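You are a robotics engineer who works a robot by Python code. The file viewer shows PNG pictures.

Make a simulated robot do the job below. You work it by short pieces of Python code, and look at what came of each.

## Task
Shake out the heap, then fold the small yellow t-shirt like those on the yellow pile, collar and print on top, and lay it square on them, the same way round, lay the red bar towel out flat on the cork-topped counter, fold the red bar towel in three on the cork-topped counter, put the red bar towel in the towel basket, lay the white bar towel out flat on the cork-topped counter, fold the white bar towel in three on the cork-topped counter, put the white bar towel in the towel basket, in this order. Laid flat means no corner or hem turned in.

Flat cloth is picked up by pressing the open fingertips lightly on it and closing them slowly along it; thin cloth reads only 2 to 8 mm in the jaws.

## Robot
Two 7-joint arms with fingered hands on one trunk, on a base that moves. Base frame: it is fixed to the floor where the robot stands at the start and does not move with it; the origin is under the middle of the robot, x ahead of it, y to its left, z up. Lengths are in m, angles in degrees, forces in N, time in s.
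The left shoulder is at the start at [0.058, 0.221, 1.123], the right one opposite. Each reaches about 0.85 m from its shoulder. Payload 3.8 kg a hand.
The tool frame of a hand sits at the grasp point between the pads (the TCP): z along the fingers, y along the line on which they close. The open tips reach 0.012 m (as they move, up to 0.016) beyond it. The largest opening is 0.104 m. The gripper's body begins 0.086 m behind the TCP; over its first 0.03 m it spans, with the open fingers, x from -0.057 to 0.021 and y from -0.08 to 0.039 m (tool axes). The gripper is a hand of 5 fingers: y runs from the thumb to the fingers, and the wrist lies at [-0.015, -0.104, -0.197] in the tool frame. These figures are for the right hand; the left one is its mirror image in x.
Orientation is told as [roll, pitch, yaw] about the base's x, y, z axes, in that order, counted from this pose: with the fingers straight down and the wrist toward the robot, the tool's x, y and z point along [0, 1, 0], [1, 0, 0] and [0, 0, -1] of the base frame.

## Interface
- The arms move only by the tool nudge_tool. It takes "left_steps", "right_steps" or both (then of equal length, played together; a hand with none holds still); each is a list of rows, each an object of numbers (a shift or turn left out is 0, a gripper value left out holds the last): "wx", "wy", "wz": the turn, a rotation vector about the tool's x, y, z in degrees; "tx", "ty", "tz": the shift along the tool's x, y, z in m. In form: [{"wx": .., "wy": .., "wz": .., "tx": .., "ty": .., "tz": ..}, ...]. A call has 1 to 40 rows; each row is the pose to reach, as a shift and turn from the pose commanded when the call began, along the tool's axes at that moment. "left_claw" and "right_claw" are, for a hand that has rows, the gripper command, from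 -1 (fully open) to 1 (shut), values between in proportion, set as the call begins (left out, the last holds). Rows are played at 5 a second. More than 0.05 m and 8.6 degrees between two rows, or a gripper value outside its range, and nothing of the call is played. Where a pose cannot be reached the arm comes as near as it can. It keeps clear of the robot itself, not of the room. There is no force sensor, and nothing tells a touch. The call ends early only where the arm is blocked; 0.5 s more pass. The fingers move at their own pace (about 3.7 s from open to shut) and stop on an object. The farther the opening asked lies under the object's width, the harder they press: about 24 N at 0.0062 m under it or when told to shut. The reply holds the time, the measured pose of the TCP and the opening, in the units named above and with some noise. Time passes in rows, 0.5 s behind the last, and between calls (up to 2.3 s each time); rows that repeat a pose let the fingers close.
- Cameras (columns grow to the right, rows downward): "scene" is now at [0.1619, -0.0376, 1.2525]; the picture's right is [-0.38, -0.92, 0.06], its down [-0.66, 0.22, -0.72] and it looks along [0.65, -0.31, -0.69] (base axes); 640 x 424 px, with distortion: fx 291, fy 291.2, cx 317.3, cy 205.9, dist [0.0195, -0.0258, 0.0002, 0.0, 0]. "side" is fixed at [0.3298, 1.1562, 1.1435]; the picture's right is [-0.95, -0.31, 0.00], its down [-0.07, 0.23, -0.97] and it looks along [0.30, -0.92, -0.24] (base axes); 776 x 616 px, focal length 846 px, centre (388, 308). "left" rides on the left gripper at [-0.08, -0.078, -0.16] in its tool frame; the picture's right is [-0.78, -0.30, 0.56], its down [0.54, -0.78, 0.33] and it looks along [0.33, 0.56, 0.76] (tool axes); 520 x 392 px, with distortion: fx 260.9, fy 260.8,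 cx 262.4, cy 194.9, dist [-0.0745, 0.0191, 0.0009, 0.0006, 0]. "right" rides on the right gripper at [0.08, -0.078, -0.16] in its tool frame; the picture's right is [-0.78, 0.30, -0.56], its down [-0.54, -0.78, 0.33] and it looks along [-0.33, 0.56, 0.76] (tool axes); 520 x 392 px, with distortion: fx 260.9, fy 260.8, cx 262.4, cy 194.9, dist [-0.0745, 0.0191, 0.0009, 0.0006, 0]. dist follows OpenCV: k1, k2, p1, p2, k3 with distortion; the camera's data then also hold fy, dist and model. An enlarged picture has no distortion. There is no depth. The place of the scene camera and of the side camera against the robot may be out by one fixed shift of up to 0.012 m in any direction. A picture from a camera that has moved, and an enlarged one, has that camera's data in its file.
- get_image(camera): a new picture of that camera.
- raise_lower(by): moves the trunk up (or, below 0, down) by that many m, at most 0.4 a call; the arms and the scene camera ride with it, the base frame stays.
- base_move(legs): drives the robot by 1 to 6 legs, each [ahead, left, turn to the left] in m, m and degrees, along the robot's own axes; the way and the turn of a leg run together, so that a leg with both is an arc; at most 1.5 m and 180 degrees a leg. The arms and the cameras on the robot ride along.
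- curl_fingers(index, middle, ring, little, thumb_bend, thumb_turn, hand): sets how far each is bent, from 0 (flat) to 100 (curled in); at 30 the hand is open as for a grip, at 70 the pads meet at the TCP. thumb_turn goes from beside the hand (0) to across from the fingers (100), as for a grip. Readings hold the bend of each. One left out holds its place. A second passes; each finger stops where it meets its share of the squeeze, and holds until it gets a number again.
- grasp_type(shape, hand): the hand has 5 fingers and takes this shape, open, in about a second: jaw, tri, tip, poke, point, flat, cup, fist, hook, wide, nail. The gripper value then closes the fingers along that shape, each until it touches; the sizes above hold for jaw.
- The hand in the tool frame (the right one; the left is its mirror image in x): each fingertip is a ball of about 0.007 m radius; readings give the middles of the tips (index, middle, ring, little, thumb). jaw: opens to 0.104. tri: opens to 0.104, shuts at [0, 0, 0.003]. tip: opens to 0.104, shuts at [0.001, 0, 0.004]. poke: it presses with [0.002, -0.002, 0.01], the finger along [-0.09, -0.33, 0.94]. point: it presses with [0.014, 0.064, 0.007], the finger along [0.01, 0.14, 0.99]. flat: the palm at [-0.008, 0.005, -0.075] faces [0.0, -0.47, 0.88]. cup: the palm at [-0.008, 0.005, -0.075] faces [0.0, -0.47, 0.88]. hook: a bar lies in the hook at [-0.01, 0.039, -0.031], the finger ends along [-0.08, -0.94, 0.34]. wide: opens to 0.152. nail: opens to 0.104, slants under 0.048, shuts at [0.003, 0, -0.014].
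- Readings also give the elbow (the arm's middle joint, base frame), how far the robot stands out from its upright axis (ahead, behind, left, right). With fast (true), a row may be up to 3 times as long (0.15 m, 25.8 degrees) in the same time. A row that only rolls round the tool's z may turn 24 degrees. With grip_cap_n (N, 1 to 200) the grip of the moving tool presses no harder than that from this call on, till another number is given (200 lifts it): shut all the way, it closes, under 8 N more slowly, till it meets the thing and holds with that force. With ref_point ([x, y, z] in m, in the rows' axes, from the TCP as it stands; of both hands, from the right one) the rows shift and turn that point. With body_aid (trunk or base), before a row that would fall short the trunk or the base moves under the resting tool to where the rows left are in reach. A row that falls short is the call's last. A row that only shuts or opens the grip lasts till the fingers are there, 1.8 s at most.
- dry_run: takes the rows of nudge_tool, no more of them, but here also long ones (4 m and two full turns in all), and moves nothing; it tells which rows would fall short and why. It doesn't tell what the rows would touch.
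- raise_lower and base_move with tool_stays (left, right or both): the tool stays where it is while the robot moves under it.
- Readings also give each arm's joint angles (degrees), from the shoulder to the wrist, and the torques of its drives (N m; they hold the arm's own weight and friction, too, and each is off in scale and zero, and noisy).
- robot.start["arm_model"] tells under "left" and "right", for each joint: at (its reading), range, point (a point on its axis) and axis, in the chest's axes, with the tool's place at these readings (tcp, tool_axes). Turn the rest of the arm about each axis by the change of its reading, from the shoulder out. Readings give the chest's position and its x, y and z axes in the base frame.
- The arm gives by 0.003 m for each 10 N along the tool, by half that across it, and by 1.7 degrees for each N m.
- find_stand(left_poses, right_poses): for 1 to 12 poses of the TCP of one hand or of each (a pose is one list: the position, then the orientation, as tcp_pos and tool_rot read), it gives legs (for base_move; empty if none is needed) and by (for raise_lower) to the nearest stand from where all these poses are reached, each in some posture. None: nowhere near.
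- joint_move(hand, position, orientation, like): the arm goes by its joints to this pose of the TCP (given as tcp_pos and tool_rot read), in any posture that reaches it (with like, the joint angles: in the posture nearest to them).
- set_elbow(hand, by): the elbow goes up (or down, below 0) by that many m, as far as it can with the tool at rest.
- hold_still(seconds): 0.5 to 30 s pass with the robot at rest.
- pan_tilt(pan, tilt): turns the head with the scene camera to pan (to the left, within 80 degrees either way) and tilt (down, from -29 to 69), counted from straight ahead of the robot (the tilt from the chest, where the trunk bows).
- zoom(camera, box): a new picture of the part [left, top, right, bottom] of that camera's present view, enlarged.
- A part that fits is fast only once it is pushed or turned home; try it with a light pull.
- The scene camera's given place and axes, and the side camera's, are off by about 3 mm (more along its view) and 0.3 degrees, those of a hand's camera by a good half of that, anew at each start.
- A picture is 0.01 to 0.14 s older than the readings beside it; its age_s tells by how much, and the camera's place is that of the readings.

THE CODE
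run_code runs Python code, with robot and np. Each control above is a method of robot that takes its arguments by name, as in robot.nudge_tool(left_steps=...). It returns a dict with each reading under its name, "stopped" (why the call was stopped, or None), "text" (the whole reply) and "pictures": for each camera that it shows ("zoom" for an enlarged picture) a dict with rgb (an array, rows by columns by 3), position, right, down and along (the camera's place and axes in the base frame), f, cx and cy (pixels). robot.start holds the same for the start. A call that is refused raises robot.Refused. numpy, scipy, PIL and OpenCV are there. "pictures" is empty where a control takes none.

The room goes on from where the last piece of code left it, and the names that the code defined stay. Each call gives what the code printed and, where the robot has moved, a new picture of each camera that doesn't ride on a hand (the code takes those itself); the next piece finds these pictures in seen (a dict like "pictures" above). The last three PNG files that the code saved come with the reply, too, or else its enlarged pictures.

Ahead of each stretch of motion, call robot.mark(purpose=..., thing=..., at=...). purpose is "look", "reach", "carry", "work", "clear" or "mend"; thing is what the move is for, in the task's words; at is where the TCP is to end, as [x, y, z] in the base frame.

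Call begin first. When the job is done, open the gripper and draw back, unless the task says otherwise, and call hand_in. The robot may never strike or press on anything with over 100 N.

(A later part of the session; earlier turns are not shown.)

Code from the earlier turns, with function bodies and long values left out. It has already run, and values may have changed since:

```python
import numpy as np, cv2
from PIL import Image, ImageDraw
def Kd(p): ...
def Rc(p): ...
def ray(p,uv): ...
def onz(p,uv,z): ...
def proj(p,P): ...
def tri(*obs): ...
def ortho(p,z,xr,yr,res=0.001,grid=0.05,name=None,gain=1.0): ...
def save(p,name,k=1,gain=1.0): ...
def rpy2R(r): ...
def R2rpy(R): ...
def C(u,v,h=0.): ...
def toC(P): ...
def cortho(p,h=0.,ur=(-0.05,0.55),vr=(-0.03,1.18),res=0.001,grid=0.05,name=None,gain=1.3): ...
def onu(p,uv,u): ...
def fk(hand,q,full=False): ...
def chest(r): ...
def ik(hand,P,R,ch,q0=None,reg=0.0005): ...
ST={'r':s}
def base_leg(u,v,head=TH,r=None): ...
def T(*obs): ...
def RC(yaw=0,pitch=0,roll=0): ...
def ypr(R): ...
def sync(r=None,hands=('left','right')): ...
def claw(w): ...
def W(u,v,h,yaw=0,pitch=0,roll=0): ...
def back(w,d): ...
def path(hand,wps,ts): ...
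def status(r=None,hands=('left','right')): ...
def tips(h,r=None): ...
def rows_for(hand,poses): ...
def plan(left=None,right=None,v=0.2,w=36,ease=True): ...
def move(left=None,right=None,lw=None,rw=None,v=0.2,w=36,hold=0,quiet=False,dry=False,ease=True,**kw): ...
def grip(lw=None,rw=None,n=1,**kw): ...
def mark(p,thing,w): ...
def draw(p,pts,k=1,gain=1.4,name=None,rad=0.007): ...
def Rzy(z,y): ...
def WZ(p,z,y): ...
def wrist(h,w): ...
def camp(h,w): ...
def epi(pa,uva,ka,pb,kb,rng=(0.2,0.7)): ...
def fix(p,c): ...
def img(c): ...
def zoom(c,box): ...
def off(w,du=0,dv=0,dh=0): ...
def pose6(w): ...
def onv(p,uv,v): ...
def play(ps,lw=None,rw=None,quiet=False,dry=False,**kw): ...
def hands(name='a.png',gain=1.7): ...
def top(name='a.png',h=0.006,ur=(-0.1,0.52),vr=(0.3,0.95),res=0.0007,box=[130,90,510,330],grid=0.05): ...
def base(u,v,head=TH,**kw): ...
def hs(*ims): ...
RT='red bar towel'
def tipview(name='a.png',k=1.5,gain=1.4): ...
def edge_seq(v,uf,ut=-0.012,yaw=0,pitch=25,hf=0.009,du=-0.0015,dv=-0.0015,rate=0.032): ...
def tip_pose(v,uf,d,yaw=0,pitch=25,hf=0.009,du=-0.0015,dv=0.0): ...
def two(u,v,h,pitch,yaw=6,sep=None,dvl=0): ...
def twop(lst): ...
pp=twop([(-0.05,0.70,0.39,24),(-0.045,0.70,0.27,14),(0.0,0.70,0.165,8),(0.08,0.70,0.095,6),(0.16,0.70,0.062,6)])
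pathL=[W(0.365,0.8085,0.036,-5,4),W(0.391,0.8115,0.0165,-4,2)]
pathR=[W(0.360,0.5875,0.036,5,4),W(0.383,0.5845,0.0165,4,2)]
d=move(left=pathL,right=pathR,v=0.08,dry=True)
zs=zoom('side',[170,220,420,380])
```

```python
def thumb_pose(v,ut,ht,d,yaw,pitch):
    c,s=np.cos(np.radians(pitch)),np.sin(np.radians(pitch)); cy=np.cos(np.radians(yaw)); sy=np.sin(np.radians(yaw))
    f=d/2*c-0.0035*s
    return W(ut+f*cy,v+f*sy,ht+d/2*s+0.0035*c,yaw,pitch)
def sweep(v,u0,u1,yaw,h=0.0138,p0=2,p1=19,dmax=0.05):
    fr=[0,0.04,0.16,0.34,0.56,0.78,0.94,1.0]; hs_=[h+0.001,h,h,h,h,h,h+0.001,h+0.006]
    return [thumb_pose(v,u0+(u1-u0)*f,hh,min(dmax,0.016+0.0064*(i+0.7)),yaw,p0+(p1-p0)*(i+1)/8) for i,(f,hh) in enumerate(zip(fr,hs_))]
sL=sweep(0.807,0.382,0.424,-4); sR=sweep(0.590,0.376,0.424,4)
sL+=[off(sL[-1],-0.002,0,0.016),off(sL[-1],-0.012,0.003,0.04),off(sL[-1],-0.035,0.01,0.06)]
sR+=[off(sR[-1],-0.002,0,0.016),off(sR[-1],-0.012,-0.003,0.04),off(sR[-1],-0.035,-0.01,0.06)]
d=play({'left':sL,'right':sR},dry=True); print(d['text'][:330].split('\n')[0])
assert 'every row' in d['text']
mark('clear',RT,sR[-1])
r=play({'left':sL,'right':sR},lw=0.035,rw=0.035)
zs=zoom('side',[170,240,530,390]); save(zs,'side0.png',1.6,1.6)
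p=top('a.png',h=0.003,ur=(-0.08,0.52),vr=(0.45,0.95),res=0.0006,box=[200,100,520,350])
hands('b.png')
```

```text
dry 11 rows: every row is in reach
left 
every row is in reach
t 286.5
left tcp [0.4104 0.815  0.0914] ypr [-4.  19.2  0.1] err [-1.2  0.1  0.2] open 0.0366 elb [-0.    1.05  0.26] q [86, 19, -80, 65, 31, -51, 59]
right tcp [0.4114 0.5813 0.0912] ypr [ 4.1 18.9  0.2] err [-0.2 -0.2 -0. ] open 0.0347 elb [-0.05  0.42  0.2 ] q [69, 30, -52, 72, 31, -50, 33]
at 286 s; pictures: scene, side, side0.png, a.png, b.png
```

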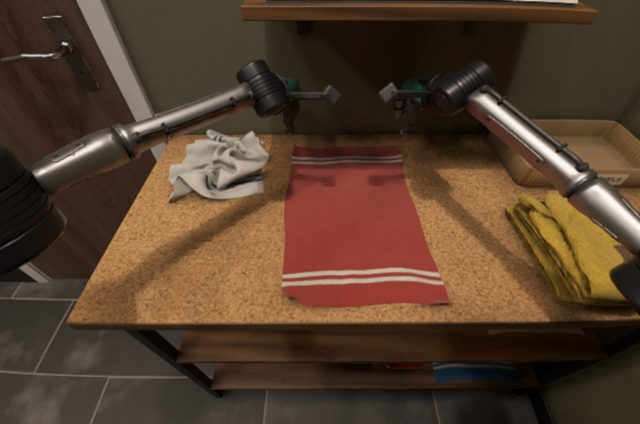

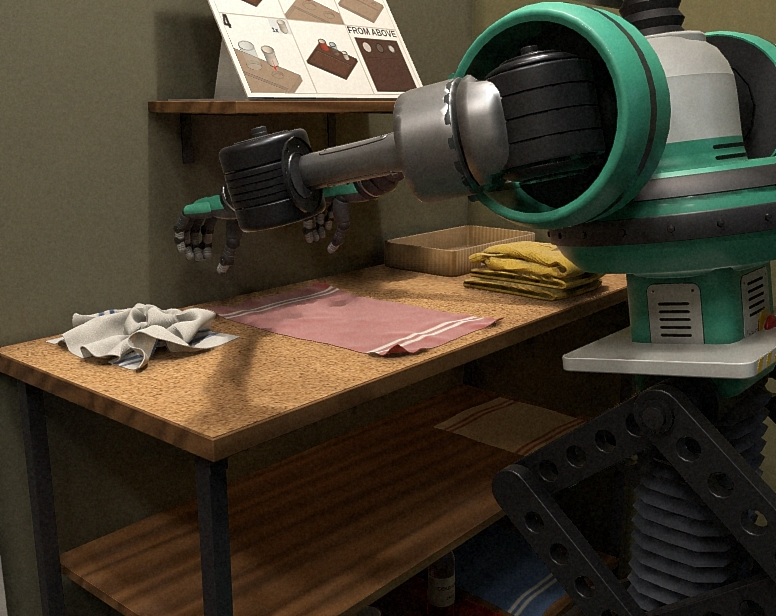

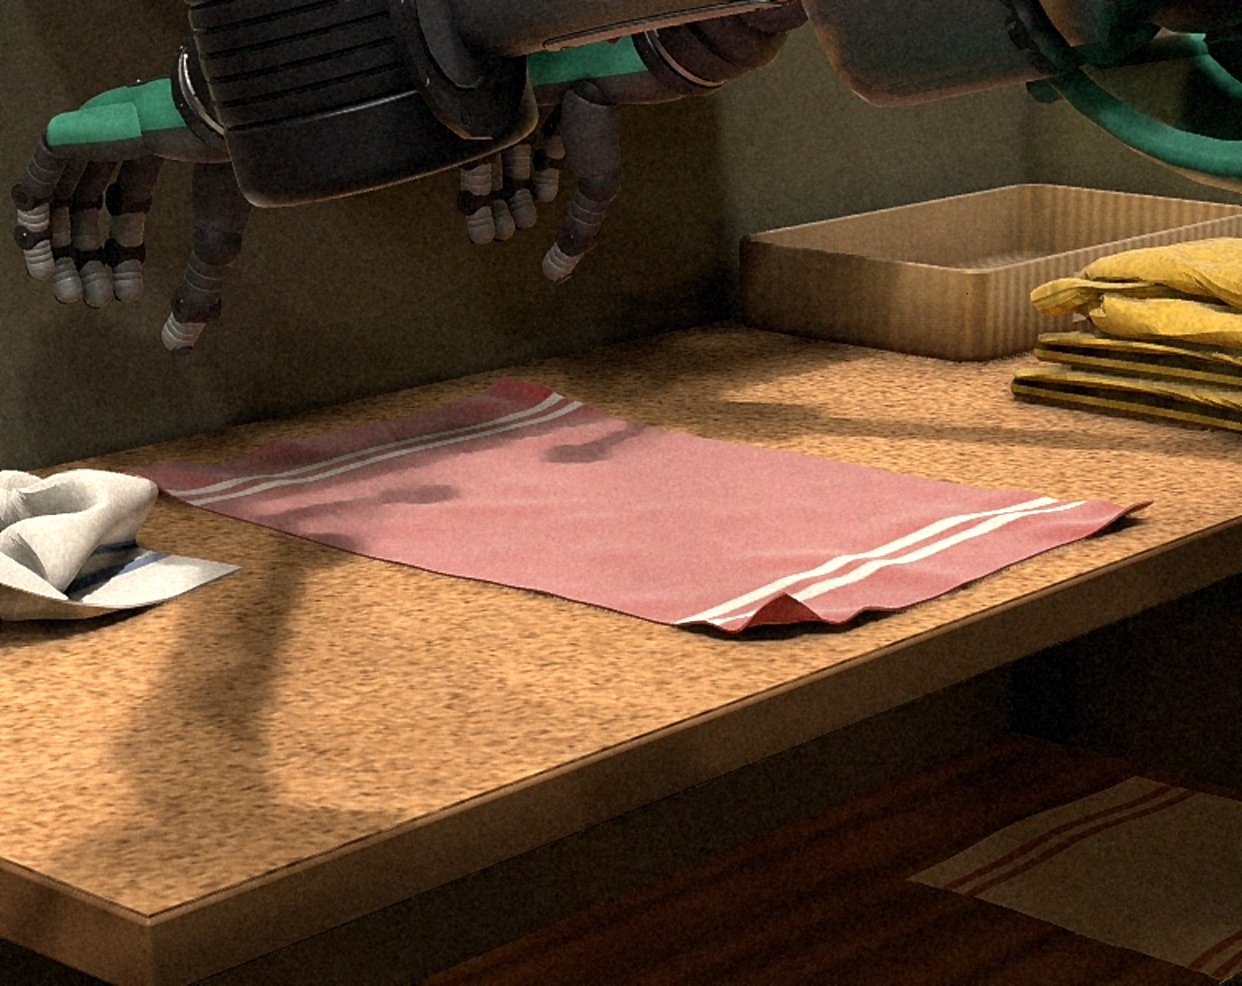

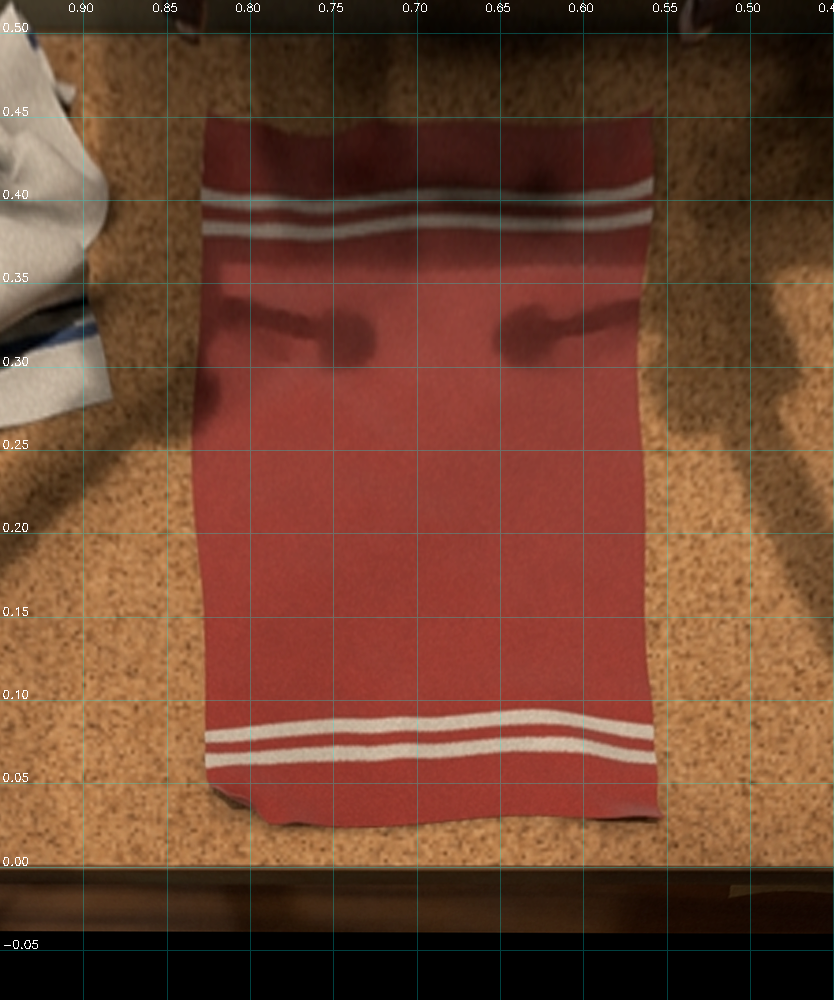

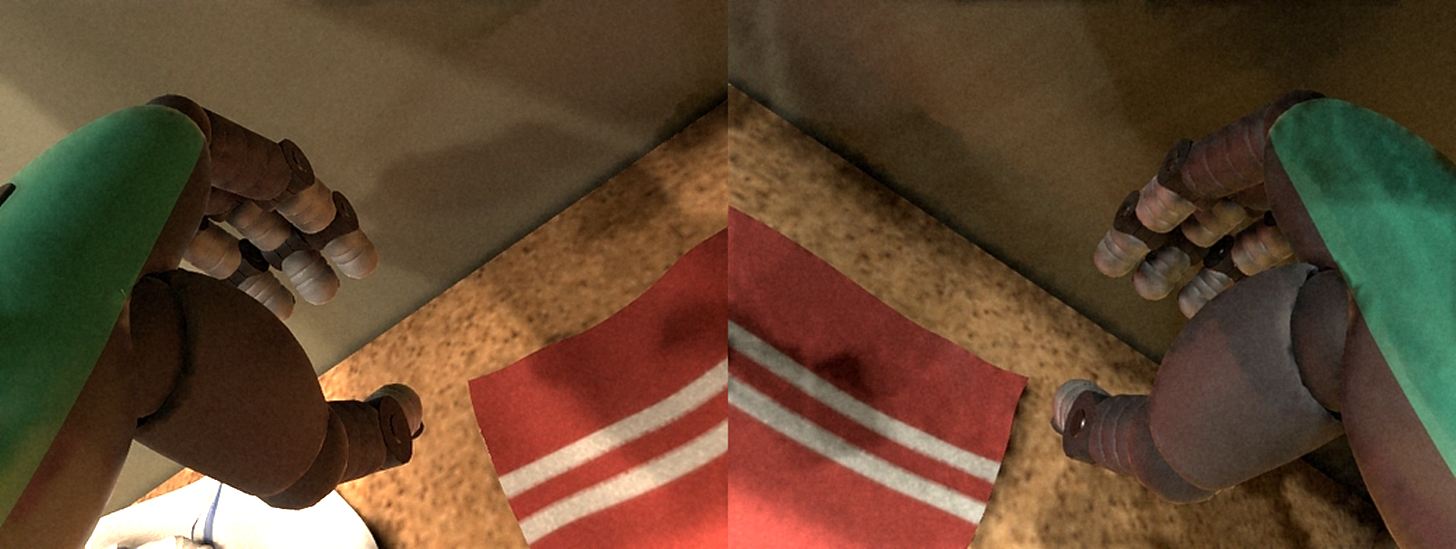

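```python
mark('reach',RT,W(0.02,0.58,0.03))
r=base(-0.53,0.693)
aL=tip_pose(0.809,0.064,0.088,-4,20,0.034); aR=tip_pose(0.577,0.060,0.088,4,20,0.034)
pathL=[W(0.09,0.785,0.075,-4,20),aL]; pathR=[W(0.09,0.555,0.075,4,20),aR]
d=move(left=pathL,right=pathR,v=0.15,dry=True); print(d['text'][:330].split('\n')[0])
assert 'every row' in d['text']
r=move(left=pathL,right=pathR,lw=0.073,rw=0.073,v=0.16)
print(tips('left'),tips('right'))
zl=zoom('left',[200,120,440,340]); zr=zoom('right',[80,120,320,340])
save(np.hstack([zl['rgb'],zr['rgb']]),'b.png',1.5,1.3)
a=cortho(zl,0.002,ur=(-0.03,0.11),vr=(0.73,0.87),res=0.0002,grid=0.01,gain=1.3)
b=cortho(zr,0.002,ur=(-0.03,0.11),vr=(0.52,0.66),res=0.0002,grid=0.01,gain=1.3)
Image.fromarray(np.hstack([a,b])).save('a.png')
```

```text
leg [-0.1907, -0.073, -0.1] stopped None base [-0.5307  0.6962] -22.9
left tcp [0.2194 0.7462 0.0909] ypr [-3.9 19.   0.1] err [0. 0. 0.] open 0.0366 elb [-0.2   0.98  0.26] q [86, 19, -80, 65, 31, -50, 58]
right tcp [0.2195 0.5123 0.0907] ypr [ 4.2 18.9  0.2] err [0. 0. 0.] open 0.0347 elb [-0.24  0.35  0.2 ] q [69, 30, -52, 72, 31, -50, 33]
dry 9 rows: every row is in reach
left 
every row is in reach
t 290.9
left tcp [0.0194 0.8083 0.0226] ypr [-4.2 20.  -0. ] err [-0.9 -0.4  0.4] open 0.0708 elb [-0.29  1.13  0.22] q [70, 51, -85, 118, 9, -64, 81]
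right tcp [0.0154 0.5762 0.0228] ypr [ 4.1 20.   0.3] err [-0.9 -0.5  0.6] open 0.072 elb [-0.34  0.28  0.15] q [42, 46, -54, 119, 5, -66, 62]
[[ 0.0603  0.7999  0.0339]
 [ 0.0621  0.8161  0.033 ]
 [ 0.0625  0.8321  0.0385]
 [ 0.061   0.8474  0.0516]
 [-0.0204  0.8113  0.0042]] [[ 0.0562  0.5853  0.0331]
 [ 0.0579  0.5679  0.0326]
 [ 0.0586  0.5512  0.0371]
 [ 0.0536  0.5368  0.0479]
 [-0.0252  0.5735  0.0046]]
at 291 s; pictures: scene, side, b.png, a.png
```

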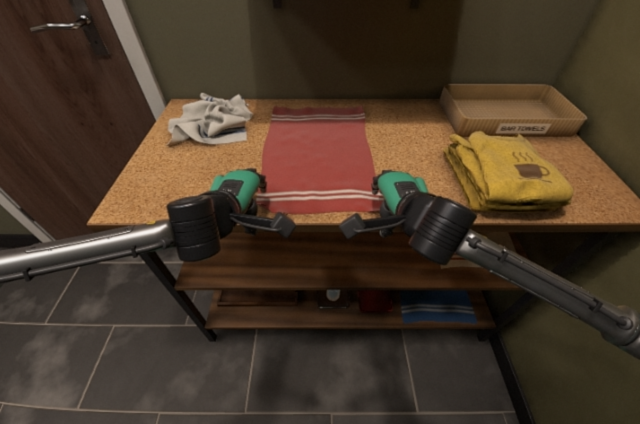

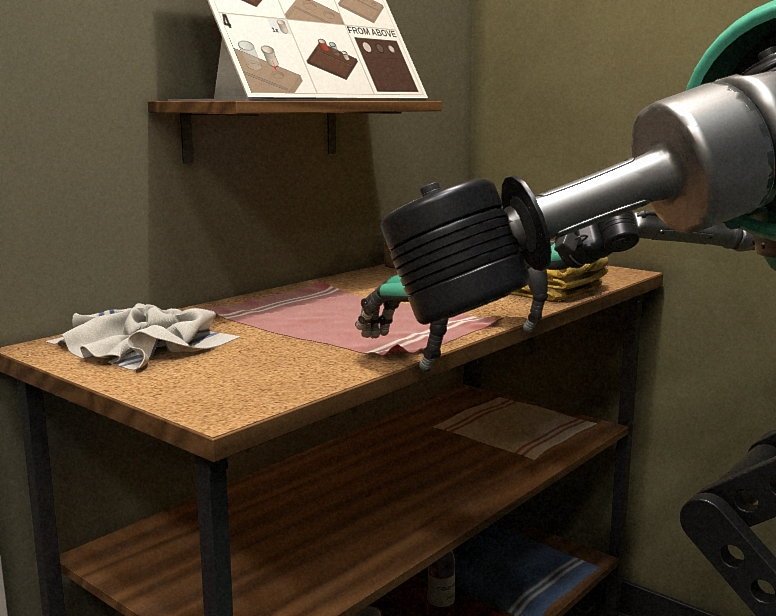

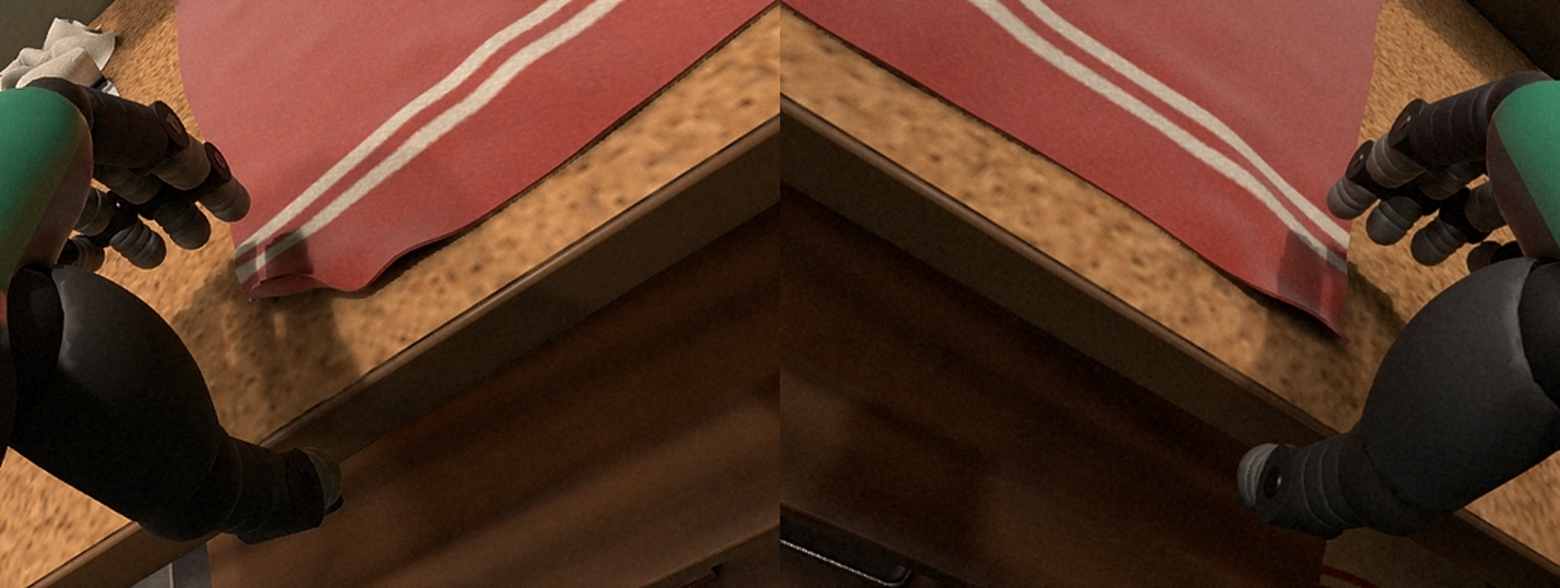

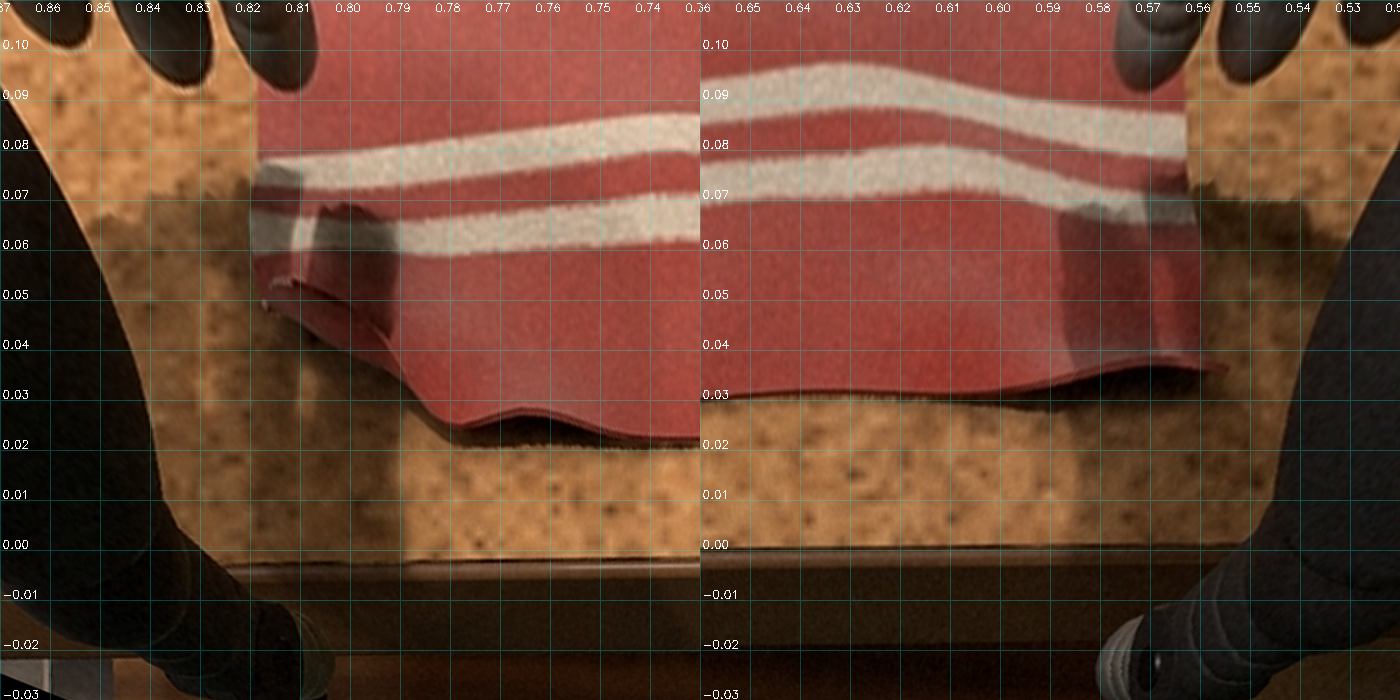

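```python
sL=[tip_pose(v,uf,0.088,-4,20,hf,du=0.001) for v,uf,hf in [(0.799,0.062,0.021),(0.796,0.058,0.0135),(0.798,0.049,0.0122),(0.800,0.040,0.0118),(0.802,0.033,0.0112),(0.802,0.032,0.0085),(0.802,0.032,0.008),(0.802,0.032,0.008),(0.802,0.032,0.018),(0.799,0.038,0.036)]]
sR=[tip_pose(v,uf,0.088,4,20,hf,du=0.001) for v,uf,hf in [(0.579,0.058,0.026),(0.580,0.054,0.019),(0.580,0.049,0.015),(0.580,0.044,0.0125),(0.580,0.040,0.0112),(0.580,0.039,0.0085),(0.580,0.039,0.008),(0.580,0.039,0.008),(0.580,0.039,0.018),(0.582,0.045,0.036)]]
d=play({'left':sL,'right':sR},dry=True); print(d['text'][:330].split('\n')[0])
assert 'every row' in d['text']
mark('work',RT,sL[6])
r=play({'left':sL,'right':sR})
zl=zoom('left',[200,120,440,340]); zr=zoom('right',[80,120,320,340])
save(np.hstack([zl['rgb'],zr['rgb']]),'b.png',1.5,1.3)
a=cortho(zl,0.002,ur=(-0.03,0.11),vr=(0.73,0.87),res=0.0002,grid=0.01,gain=1.3)
b=cortho(zr,0.002,ur=(-0.03,0.11),vr=(0.52,0.66),res=0.0002,grid=0.01,gain=1.3)
Image.fromarray(np.hstack([a,b])).save('a.png')
save(zoom('side',[340,300,520,390]),'side0.png',1.4,1.6)
```

```text
dry 10 rows: every row is in reach
left 
every row is in reach
t 293.4
left tcp [-0.0039  0.7994  0.0244] ypr [-4.2 19.9  0.1] err [-0.2  0.6  0.2] open 0.0713 elb [-0.29  1.13  0.22] q [69, 51, -86, 122, 7, -68, 83]
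right tcp [0.0033 0.5817 0.0254] ypr [ 4.1 20.   0.3] err [-0.4 -0.1  1.2] open 0.0725 elb [-0.34  0.28  0.14] q [41, 46, -54, 122, 4, -67, 63]
at 293 s; pictures: scene, side, b.png, a.png, side0.png
```

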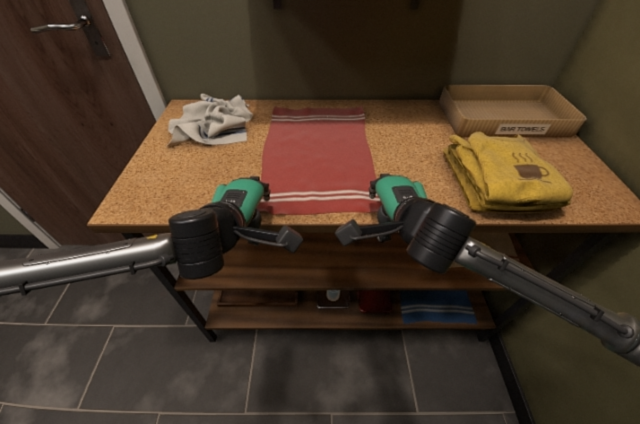

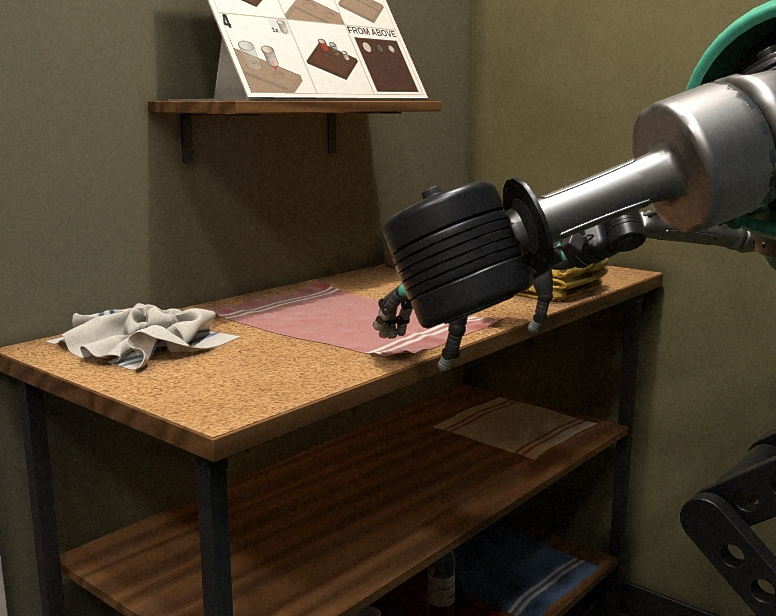

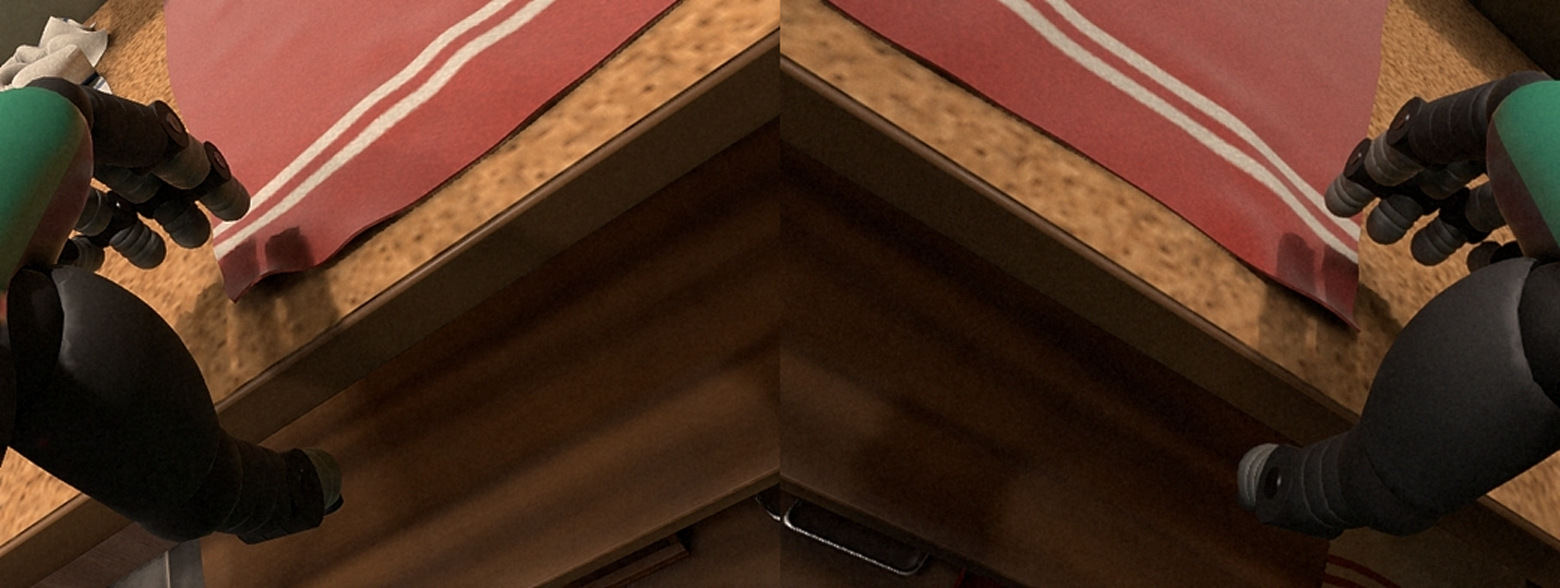

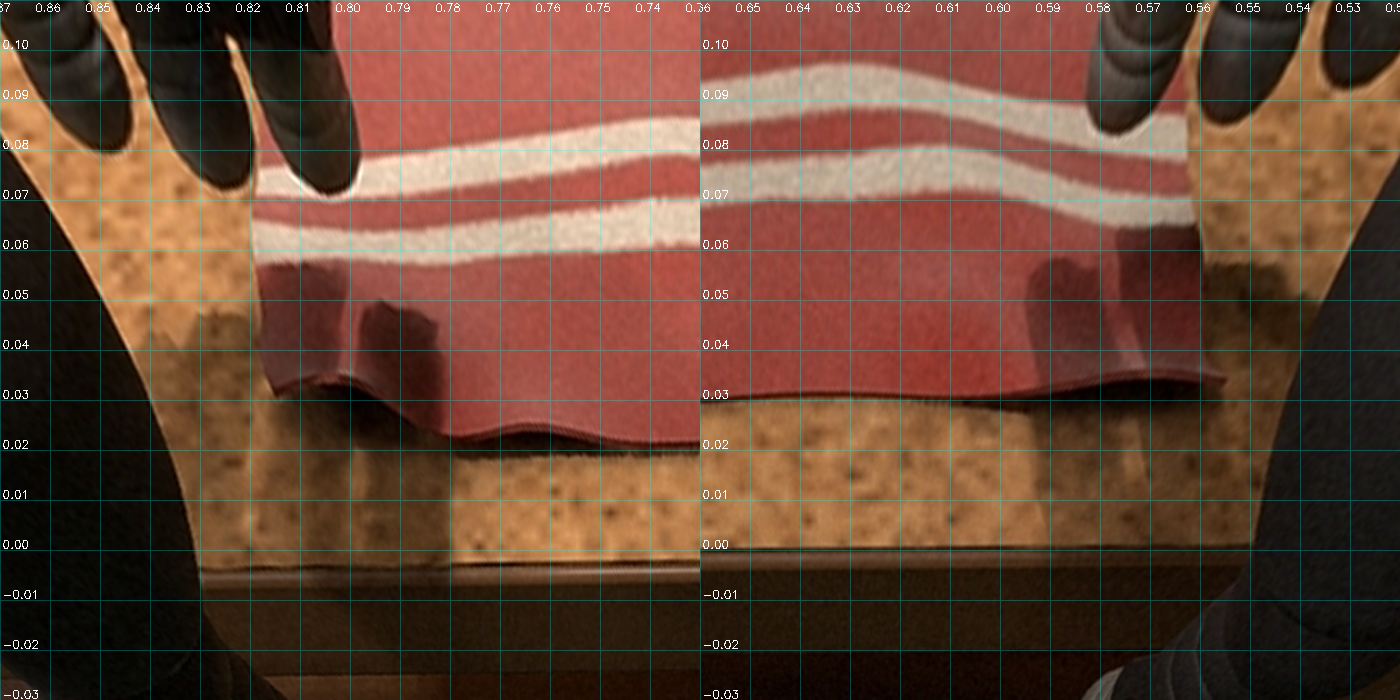

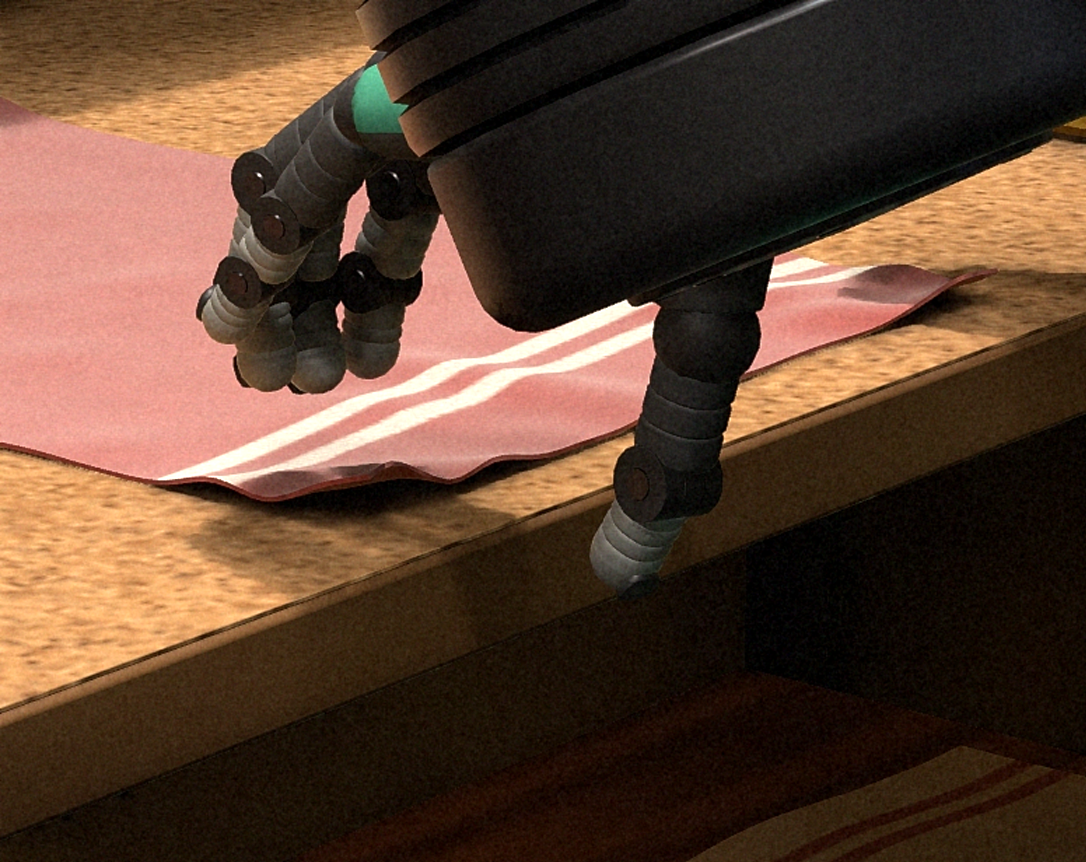

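```python
r=robot.hold_still(seconds=1.0); ST['r']=r
p=top('a.png',h=0.003,ur=(-0.08,0.52),vr=(0.45,0.95),res=0.0006,box=[220,80,440,260])
g0L,opL,seqL=edge_seq(0.795,0.059,ut=-0.015,yaw=-3,du=0.0005,dv=0)
g0R,opR,seqR=edge_seq(0.585,0.064,ut=-0.012,yaw=3,du=0.0005,dv=0)
n=max(len(seqL),len(seqR)); seqL+=[seqL[-1]]*(n-len(seqL)); seqR+=[seqR[-1]]*(n-len(seqR))
pathL=[off(g0L,0,0,0.014),g0L]; pathR=[off(g0R,0,0,0.014),g0R]
d=move(left=pathL+[seqL[-1]],right=pathR+[seqR[-1]],v=0.06,dry=True); print(d['text'][:330].split('\n')[0],opL,opR)
assert 'every row' in d['text']
mark('reach',RT,g0R)
r=move(left=pathL,right=pathR,lw=opL,rw=opR,v=0.05)
print(tips('left')[[0,1,4]],tips('right')[[0,1,4]])
r=play({'left':seqL,'right':seqR},lw=0,rw=0)
print(tips('left')[[0,1,4]],tips('right')[[0,1,4]])
save(np.hstack([zoom('left',[180,160,380,330])['rgb'],zoom('right',[140,160,340,330])['rgb']]),'b.png',1.5,1.3)
save(zoom('side',[340,280,560,410]),'side0.png',1.4,1.6)
```

```text
dry 8 rows: every row is in reach
left 
every row is in reach 0.0662620180072993 0.06847180227776685
t 295.9
left tcp [ 0.0202  0.7947 -0.0037] ypr [-3.1 25.1 -0.2] err [-0.9  0.   1.4] open 0.0651 elb [-0.29  1.11  0.2 ] q [65, 47, -86, 115, -4, -65, 88]
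right tcp [ 0.0244  0.5849 -0.0049] ypr [ 3.1 25.2 -0.2] err [-0.6  0.2  0.7] open 0.0683 elb [-0.35  0.29  0.13] q [39, 43, -57, 115, -8, -61, 68]
[[ 0.0576  0.7867  0.0094]
 [ 0.0591  0.8039  0.0102]
 [-0.0148  0.797  -0.0229]] [[ 0.0638  0.593   0.0094]
 [ 0.064   0.5761  0.0089]
 [-0.0125  0.5826 -0.0252]]
t 298.9
left tcp [-0.0113  0.7951  0.0112] ypr [-3.1 25.  -0.1] err [-0.4  0.3  0.4] open 0.0 elb [-0.3   1.12  0.21] q [65, 51, -87, 123, -4, -70, 88]
right tcp [-0.0083  0.5845  0.0116] ypr [ 3.1 25.2 -0.2] err [-0.7 -0.2  0.8] open 0.0 elb [-0.36  0.28  0.13] q [36, 46, -56, 123, -9, -66, 69]
[[-0.007   0.7875  0.0089]
 [-0.0076  0.8058  0.009 ]
 [-0.0171  0.7957  0.0036]] [[-0.0039  0.5912  0.0096]
 [-0.0038  0.5736  0.0079]
 [-0.0142  0.5846  0.0038]]
at 300 s; pictures: scene, side, a.png, b.png, side0.png
```

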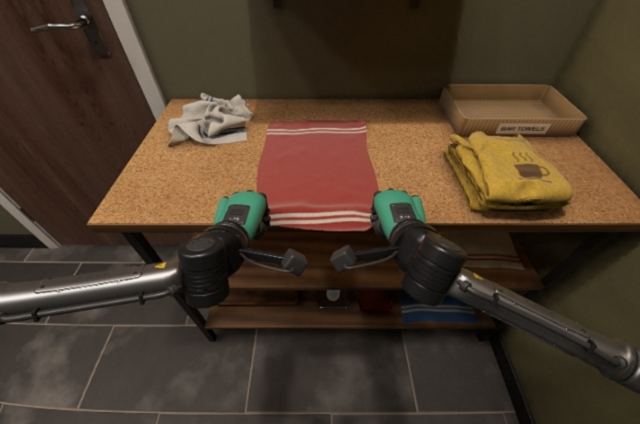

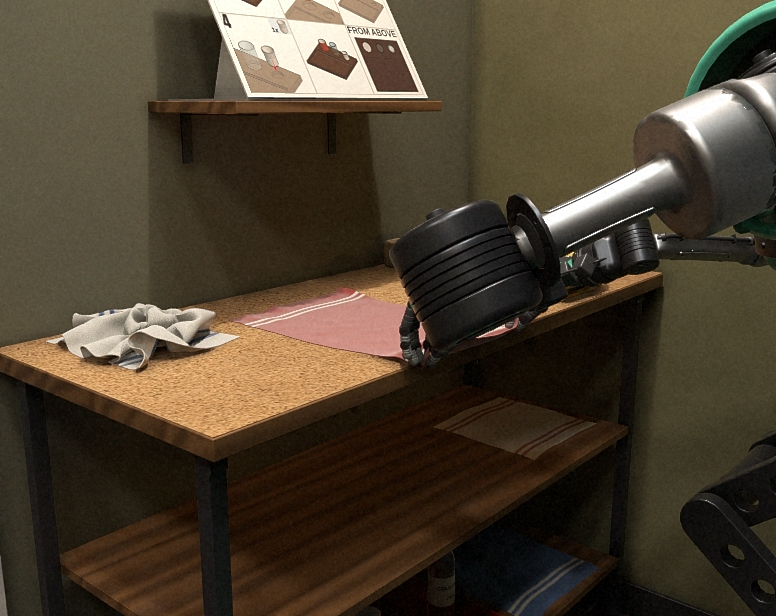

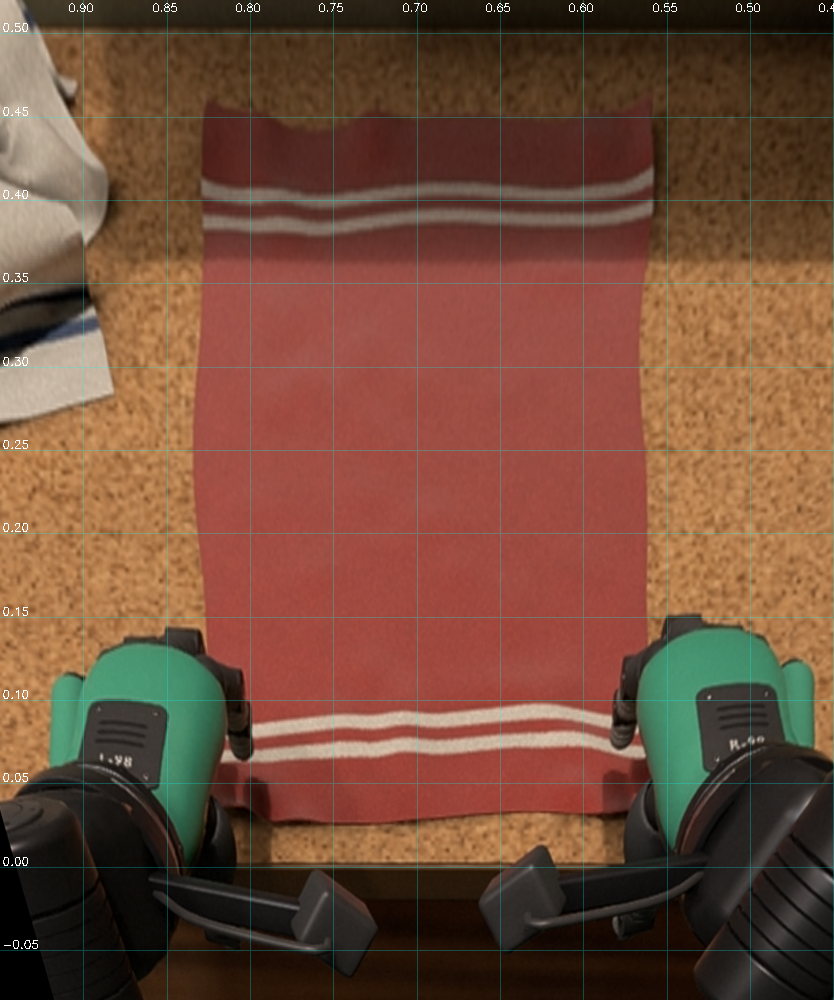

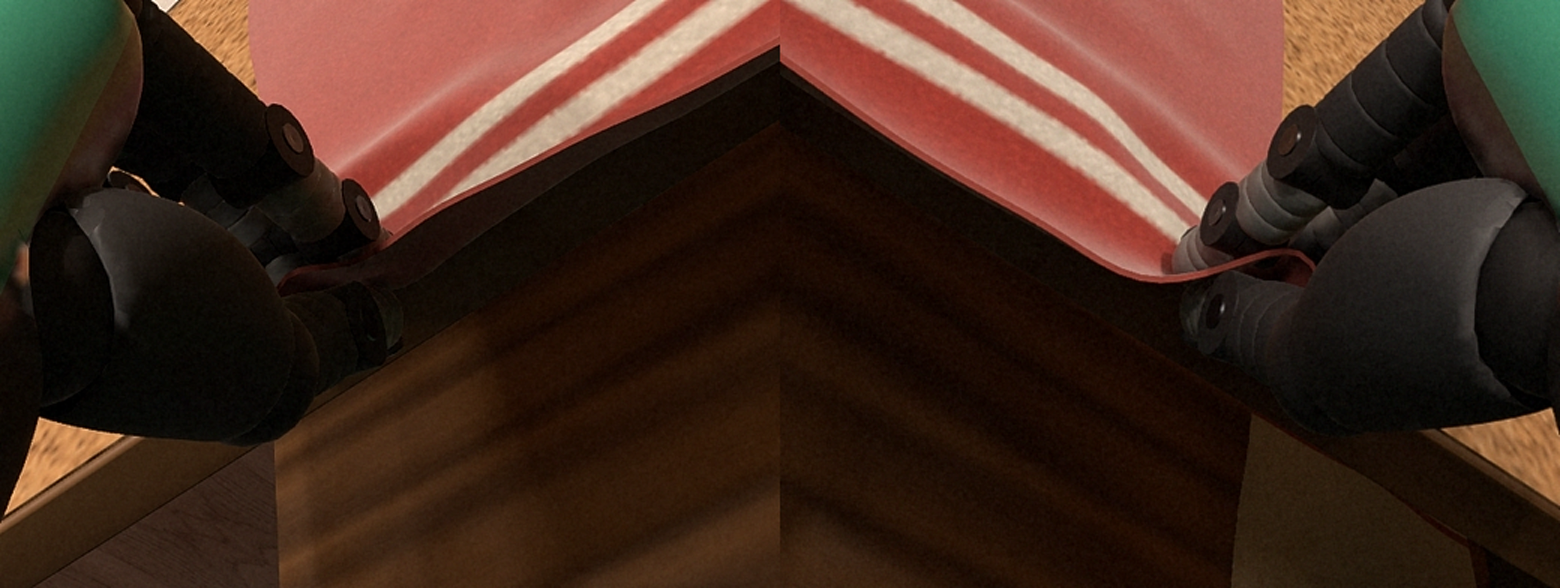

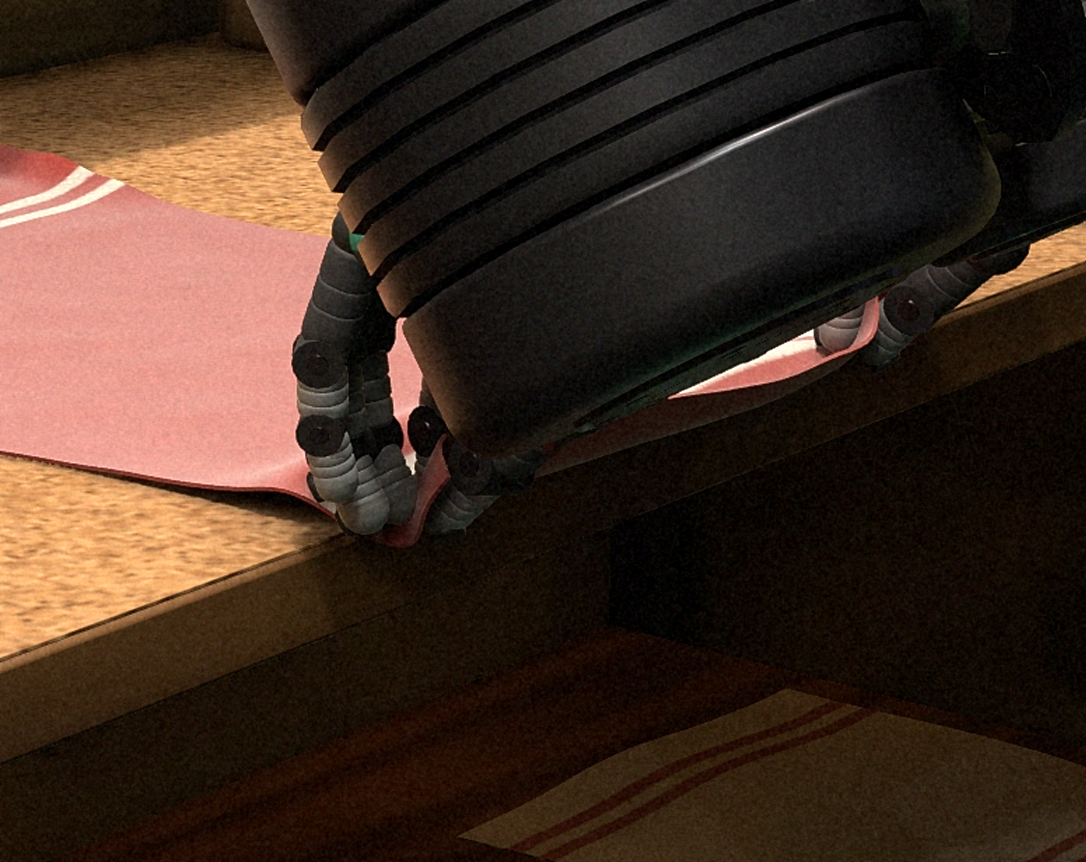

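```python
def pair(u,h,pitch,vl,vr,yaw=3,dul=-0.003): return W(u+dul,vl,h,-yaw,pitch),W(u,vr,h,yaw,pitch)
def pairs(lst,vl,vr,**k):
    a=[pair(*x,vl,vr,**k) for x in lst]; return dict(left=[x[0] for x in a],right=[x[1] for x in a])
pp=pairs([(-0.022,0.06,18),(-0.036,0.118,10)],0.795,0.585)
d=move(**pp,v=0.1,dry=True); print(d['text'][:330].split('\n')[0])
assert 'every row' in d['text']
mark('work',RT,W(0.13,0.585,0.018))
r=move(**pp,v=0.1)
p=top('a.png',h=0.003,ur=(-0.08,0.52),vr=(0.45,0.95),res=0.0006,box=[220,80,440,260])
save(zoom('side',[240,220,560,410]),'side0.png',1.4,1.5)
```

```text
dry 7 rows: every row is in reach
left 
every row is in reach
t 305.0
left tcp [-0.0404  0.795   0.1184] ypr [-3.4 10.   0.2] err [-1.2  0.6  0.4] open 0.0 elb [-0.28  1.13  0.26] q [80, 52, -75, 131, 35, -83, 73]
right tcp [-0.0366  0.5845  0.1181] ypr [3.2 9.9 0.1] err [-0.7 -0.3  0.1] open 0.0 elb [-0.31  0.29  0.17] q [52, 43, -46, 130, 26, -91, 56]
at 306 s; pictures: scene, side, a.png, side0.png
```

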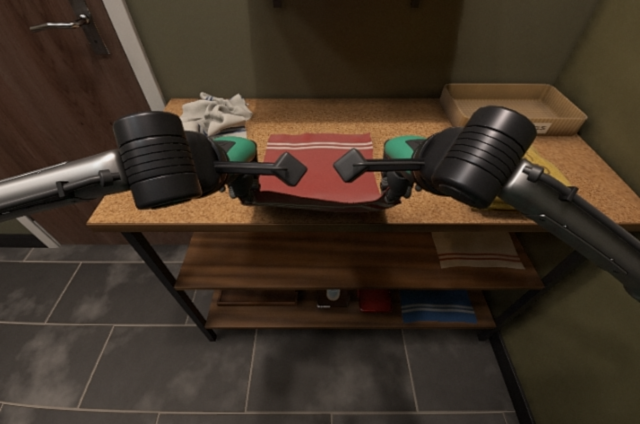

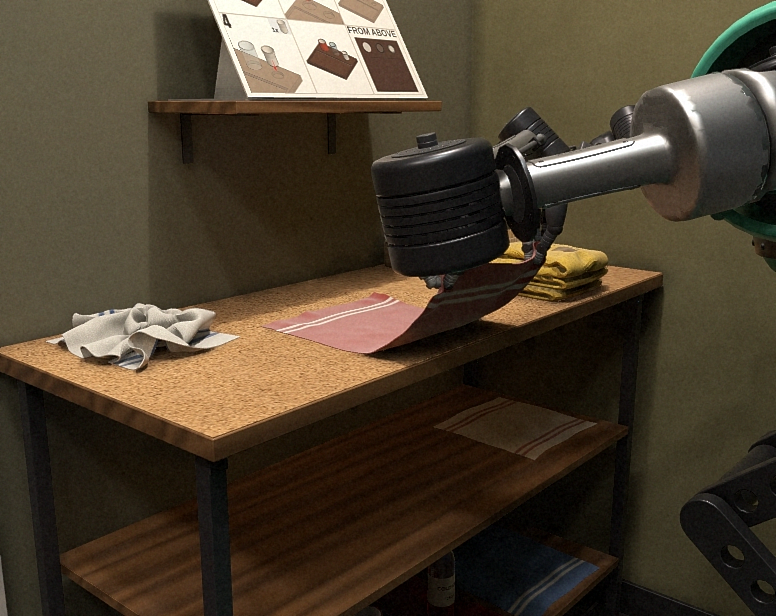

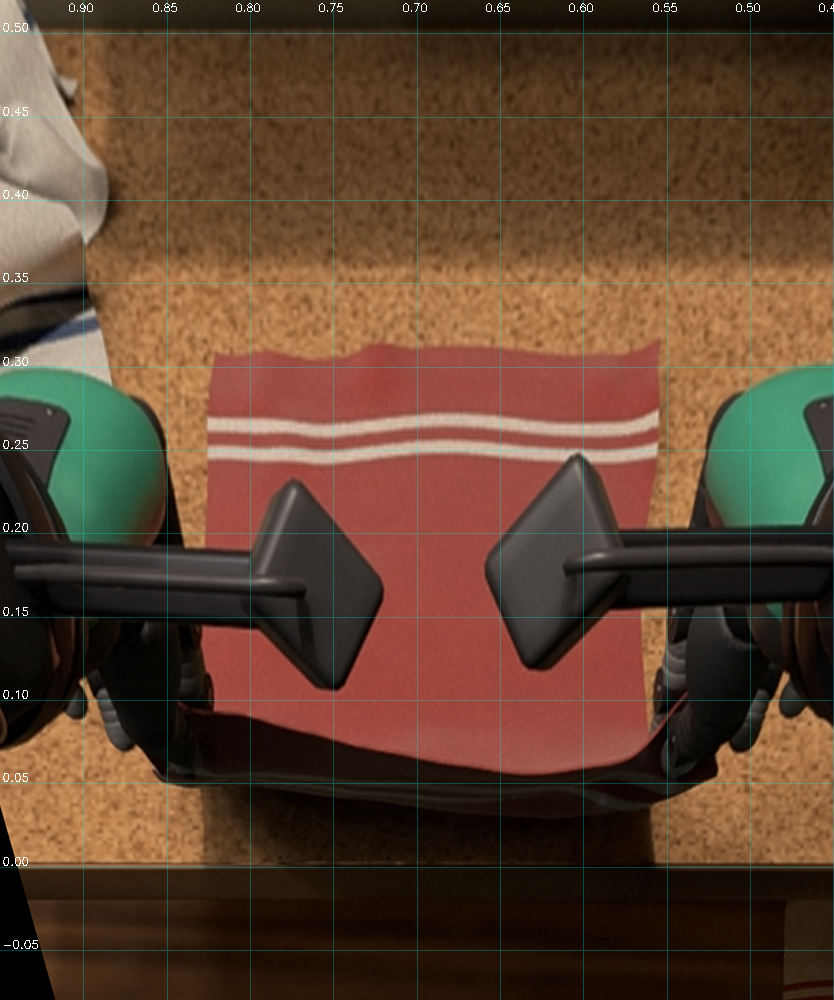

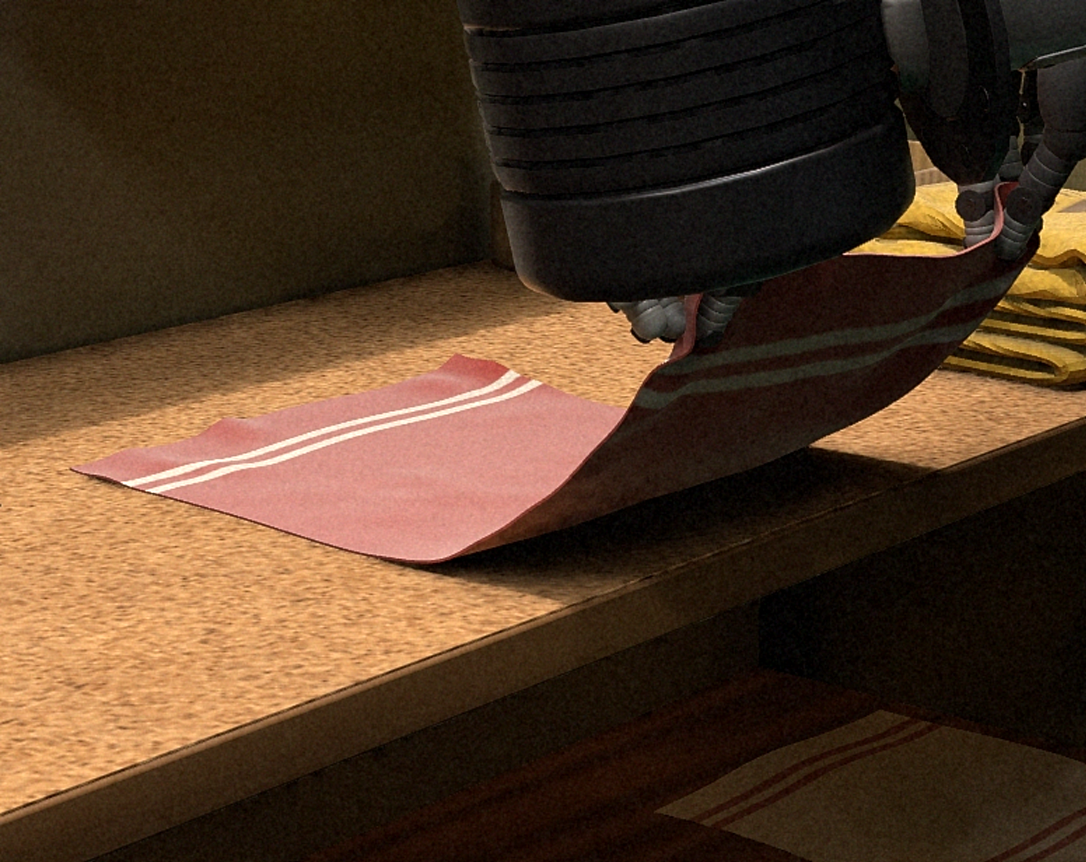

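```python
pp=pairs([(0.018,0.122,6),(0.070,0.092,3),(0.102,0.052,2),(0.114,0.020,2)],0.795,0.585)
d=move(**pp,v=0.1,dry=True); print(d['text'][:330].split('\n')[0])
assert 'every row' in d['text']
r=move(**pp,v=0.11)
p=top('a.png',h=0.006,ur=(-0.08,0.4),vr=(0.45,0.95),res=0.0006,box=[220,80,440,260])
save(zoom('side',[240,250,520,410]),'side0.png',1.4,1.5)
hands('b.png',1.3)
```

```text
dry 11 rows: every row is in reach
left 
every row is in reach
t 311.5
left tcp [0.1103 0.7951 0.0207] ypr [-3.2  2.  -0.1] err [-0.6  0.4  0.7] open 0.0 elb [-0.23  1.05  0.23] q [78, 33, -78, 85, 41, -63, 56]
right tcp [0.1133 0.5851 0.022 ] ypr [ 3.  2. -0.] err [-0.6  0.3  2. ] open 0.0 elb [-0.25  0.37  0.16] q [60, 26, -51, 85, 28, -72, 40]
at 313 s; pictures: scene, side, a.png, side0.png, b.png
```

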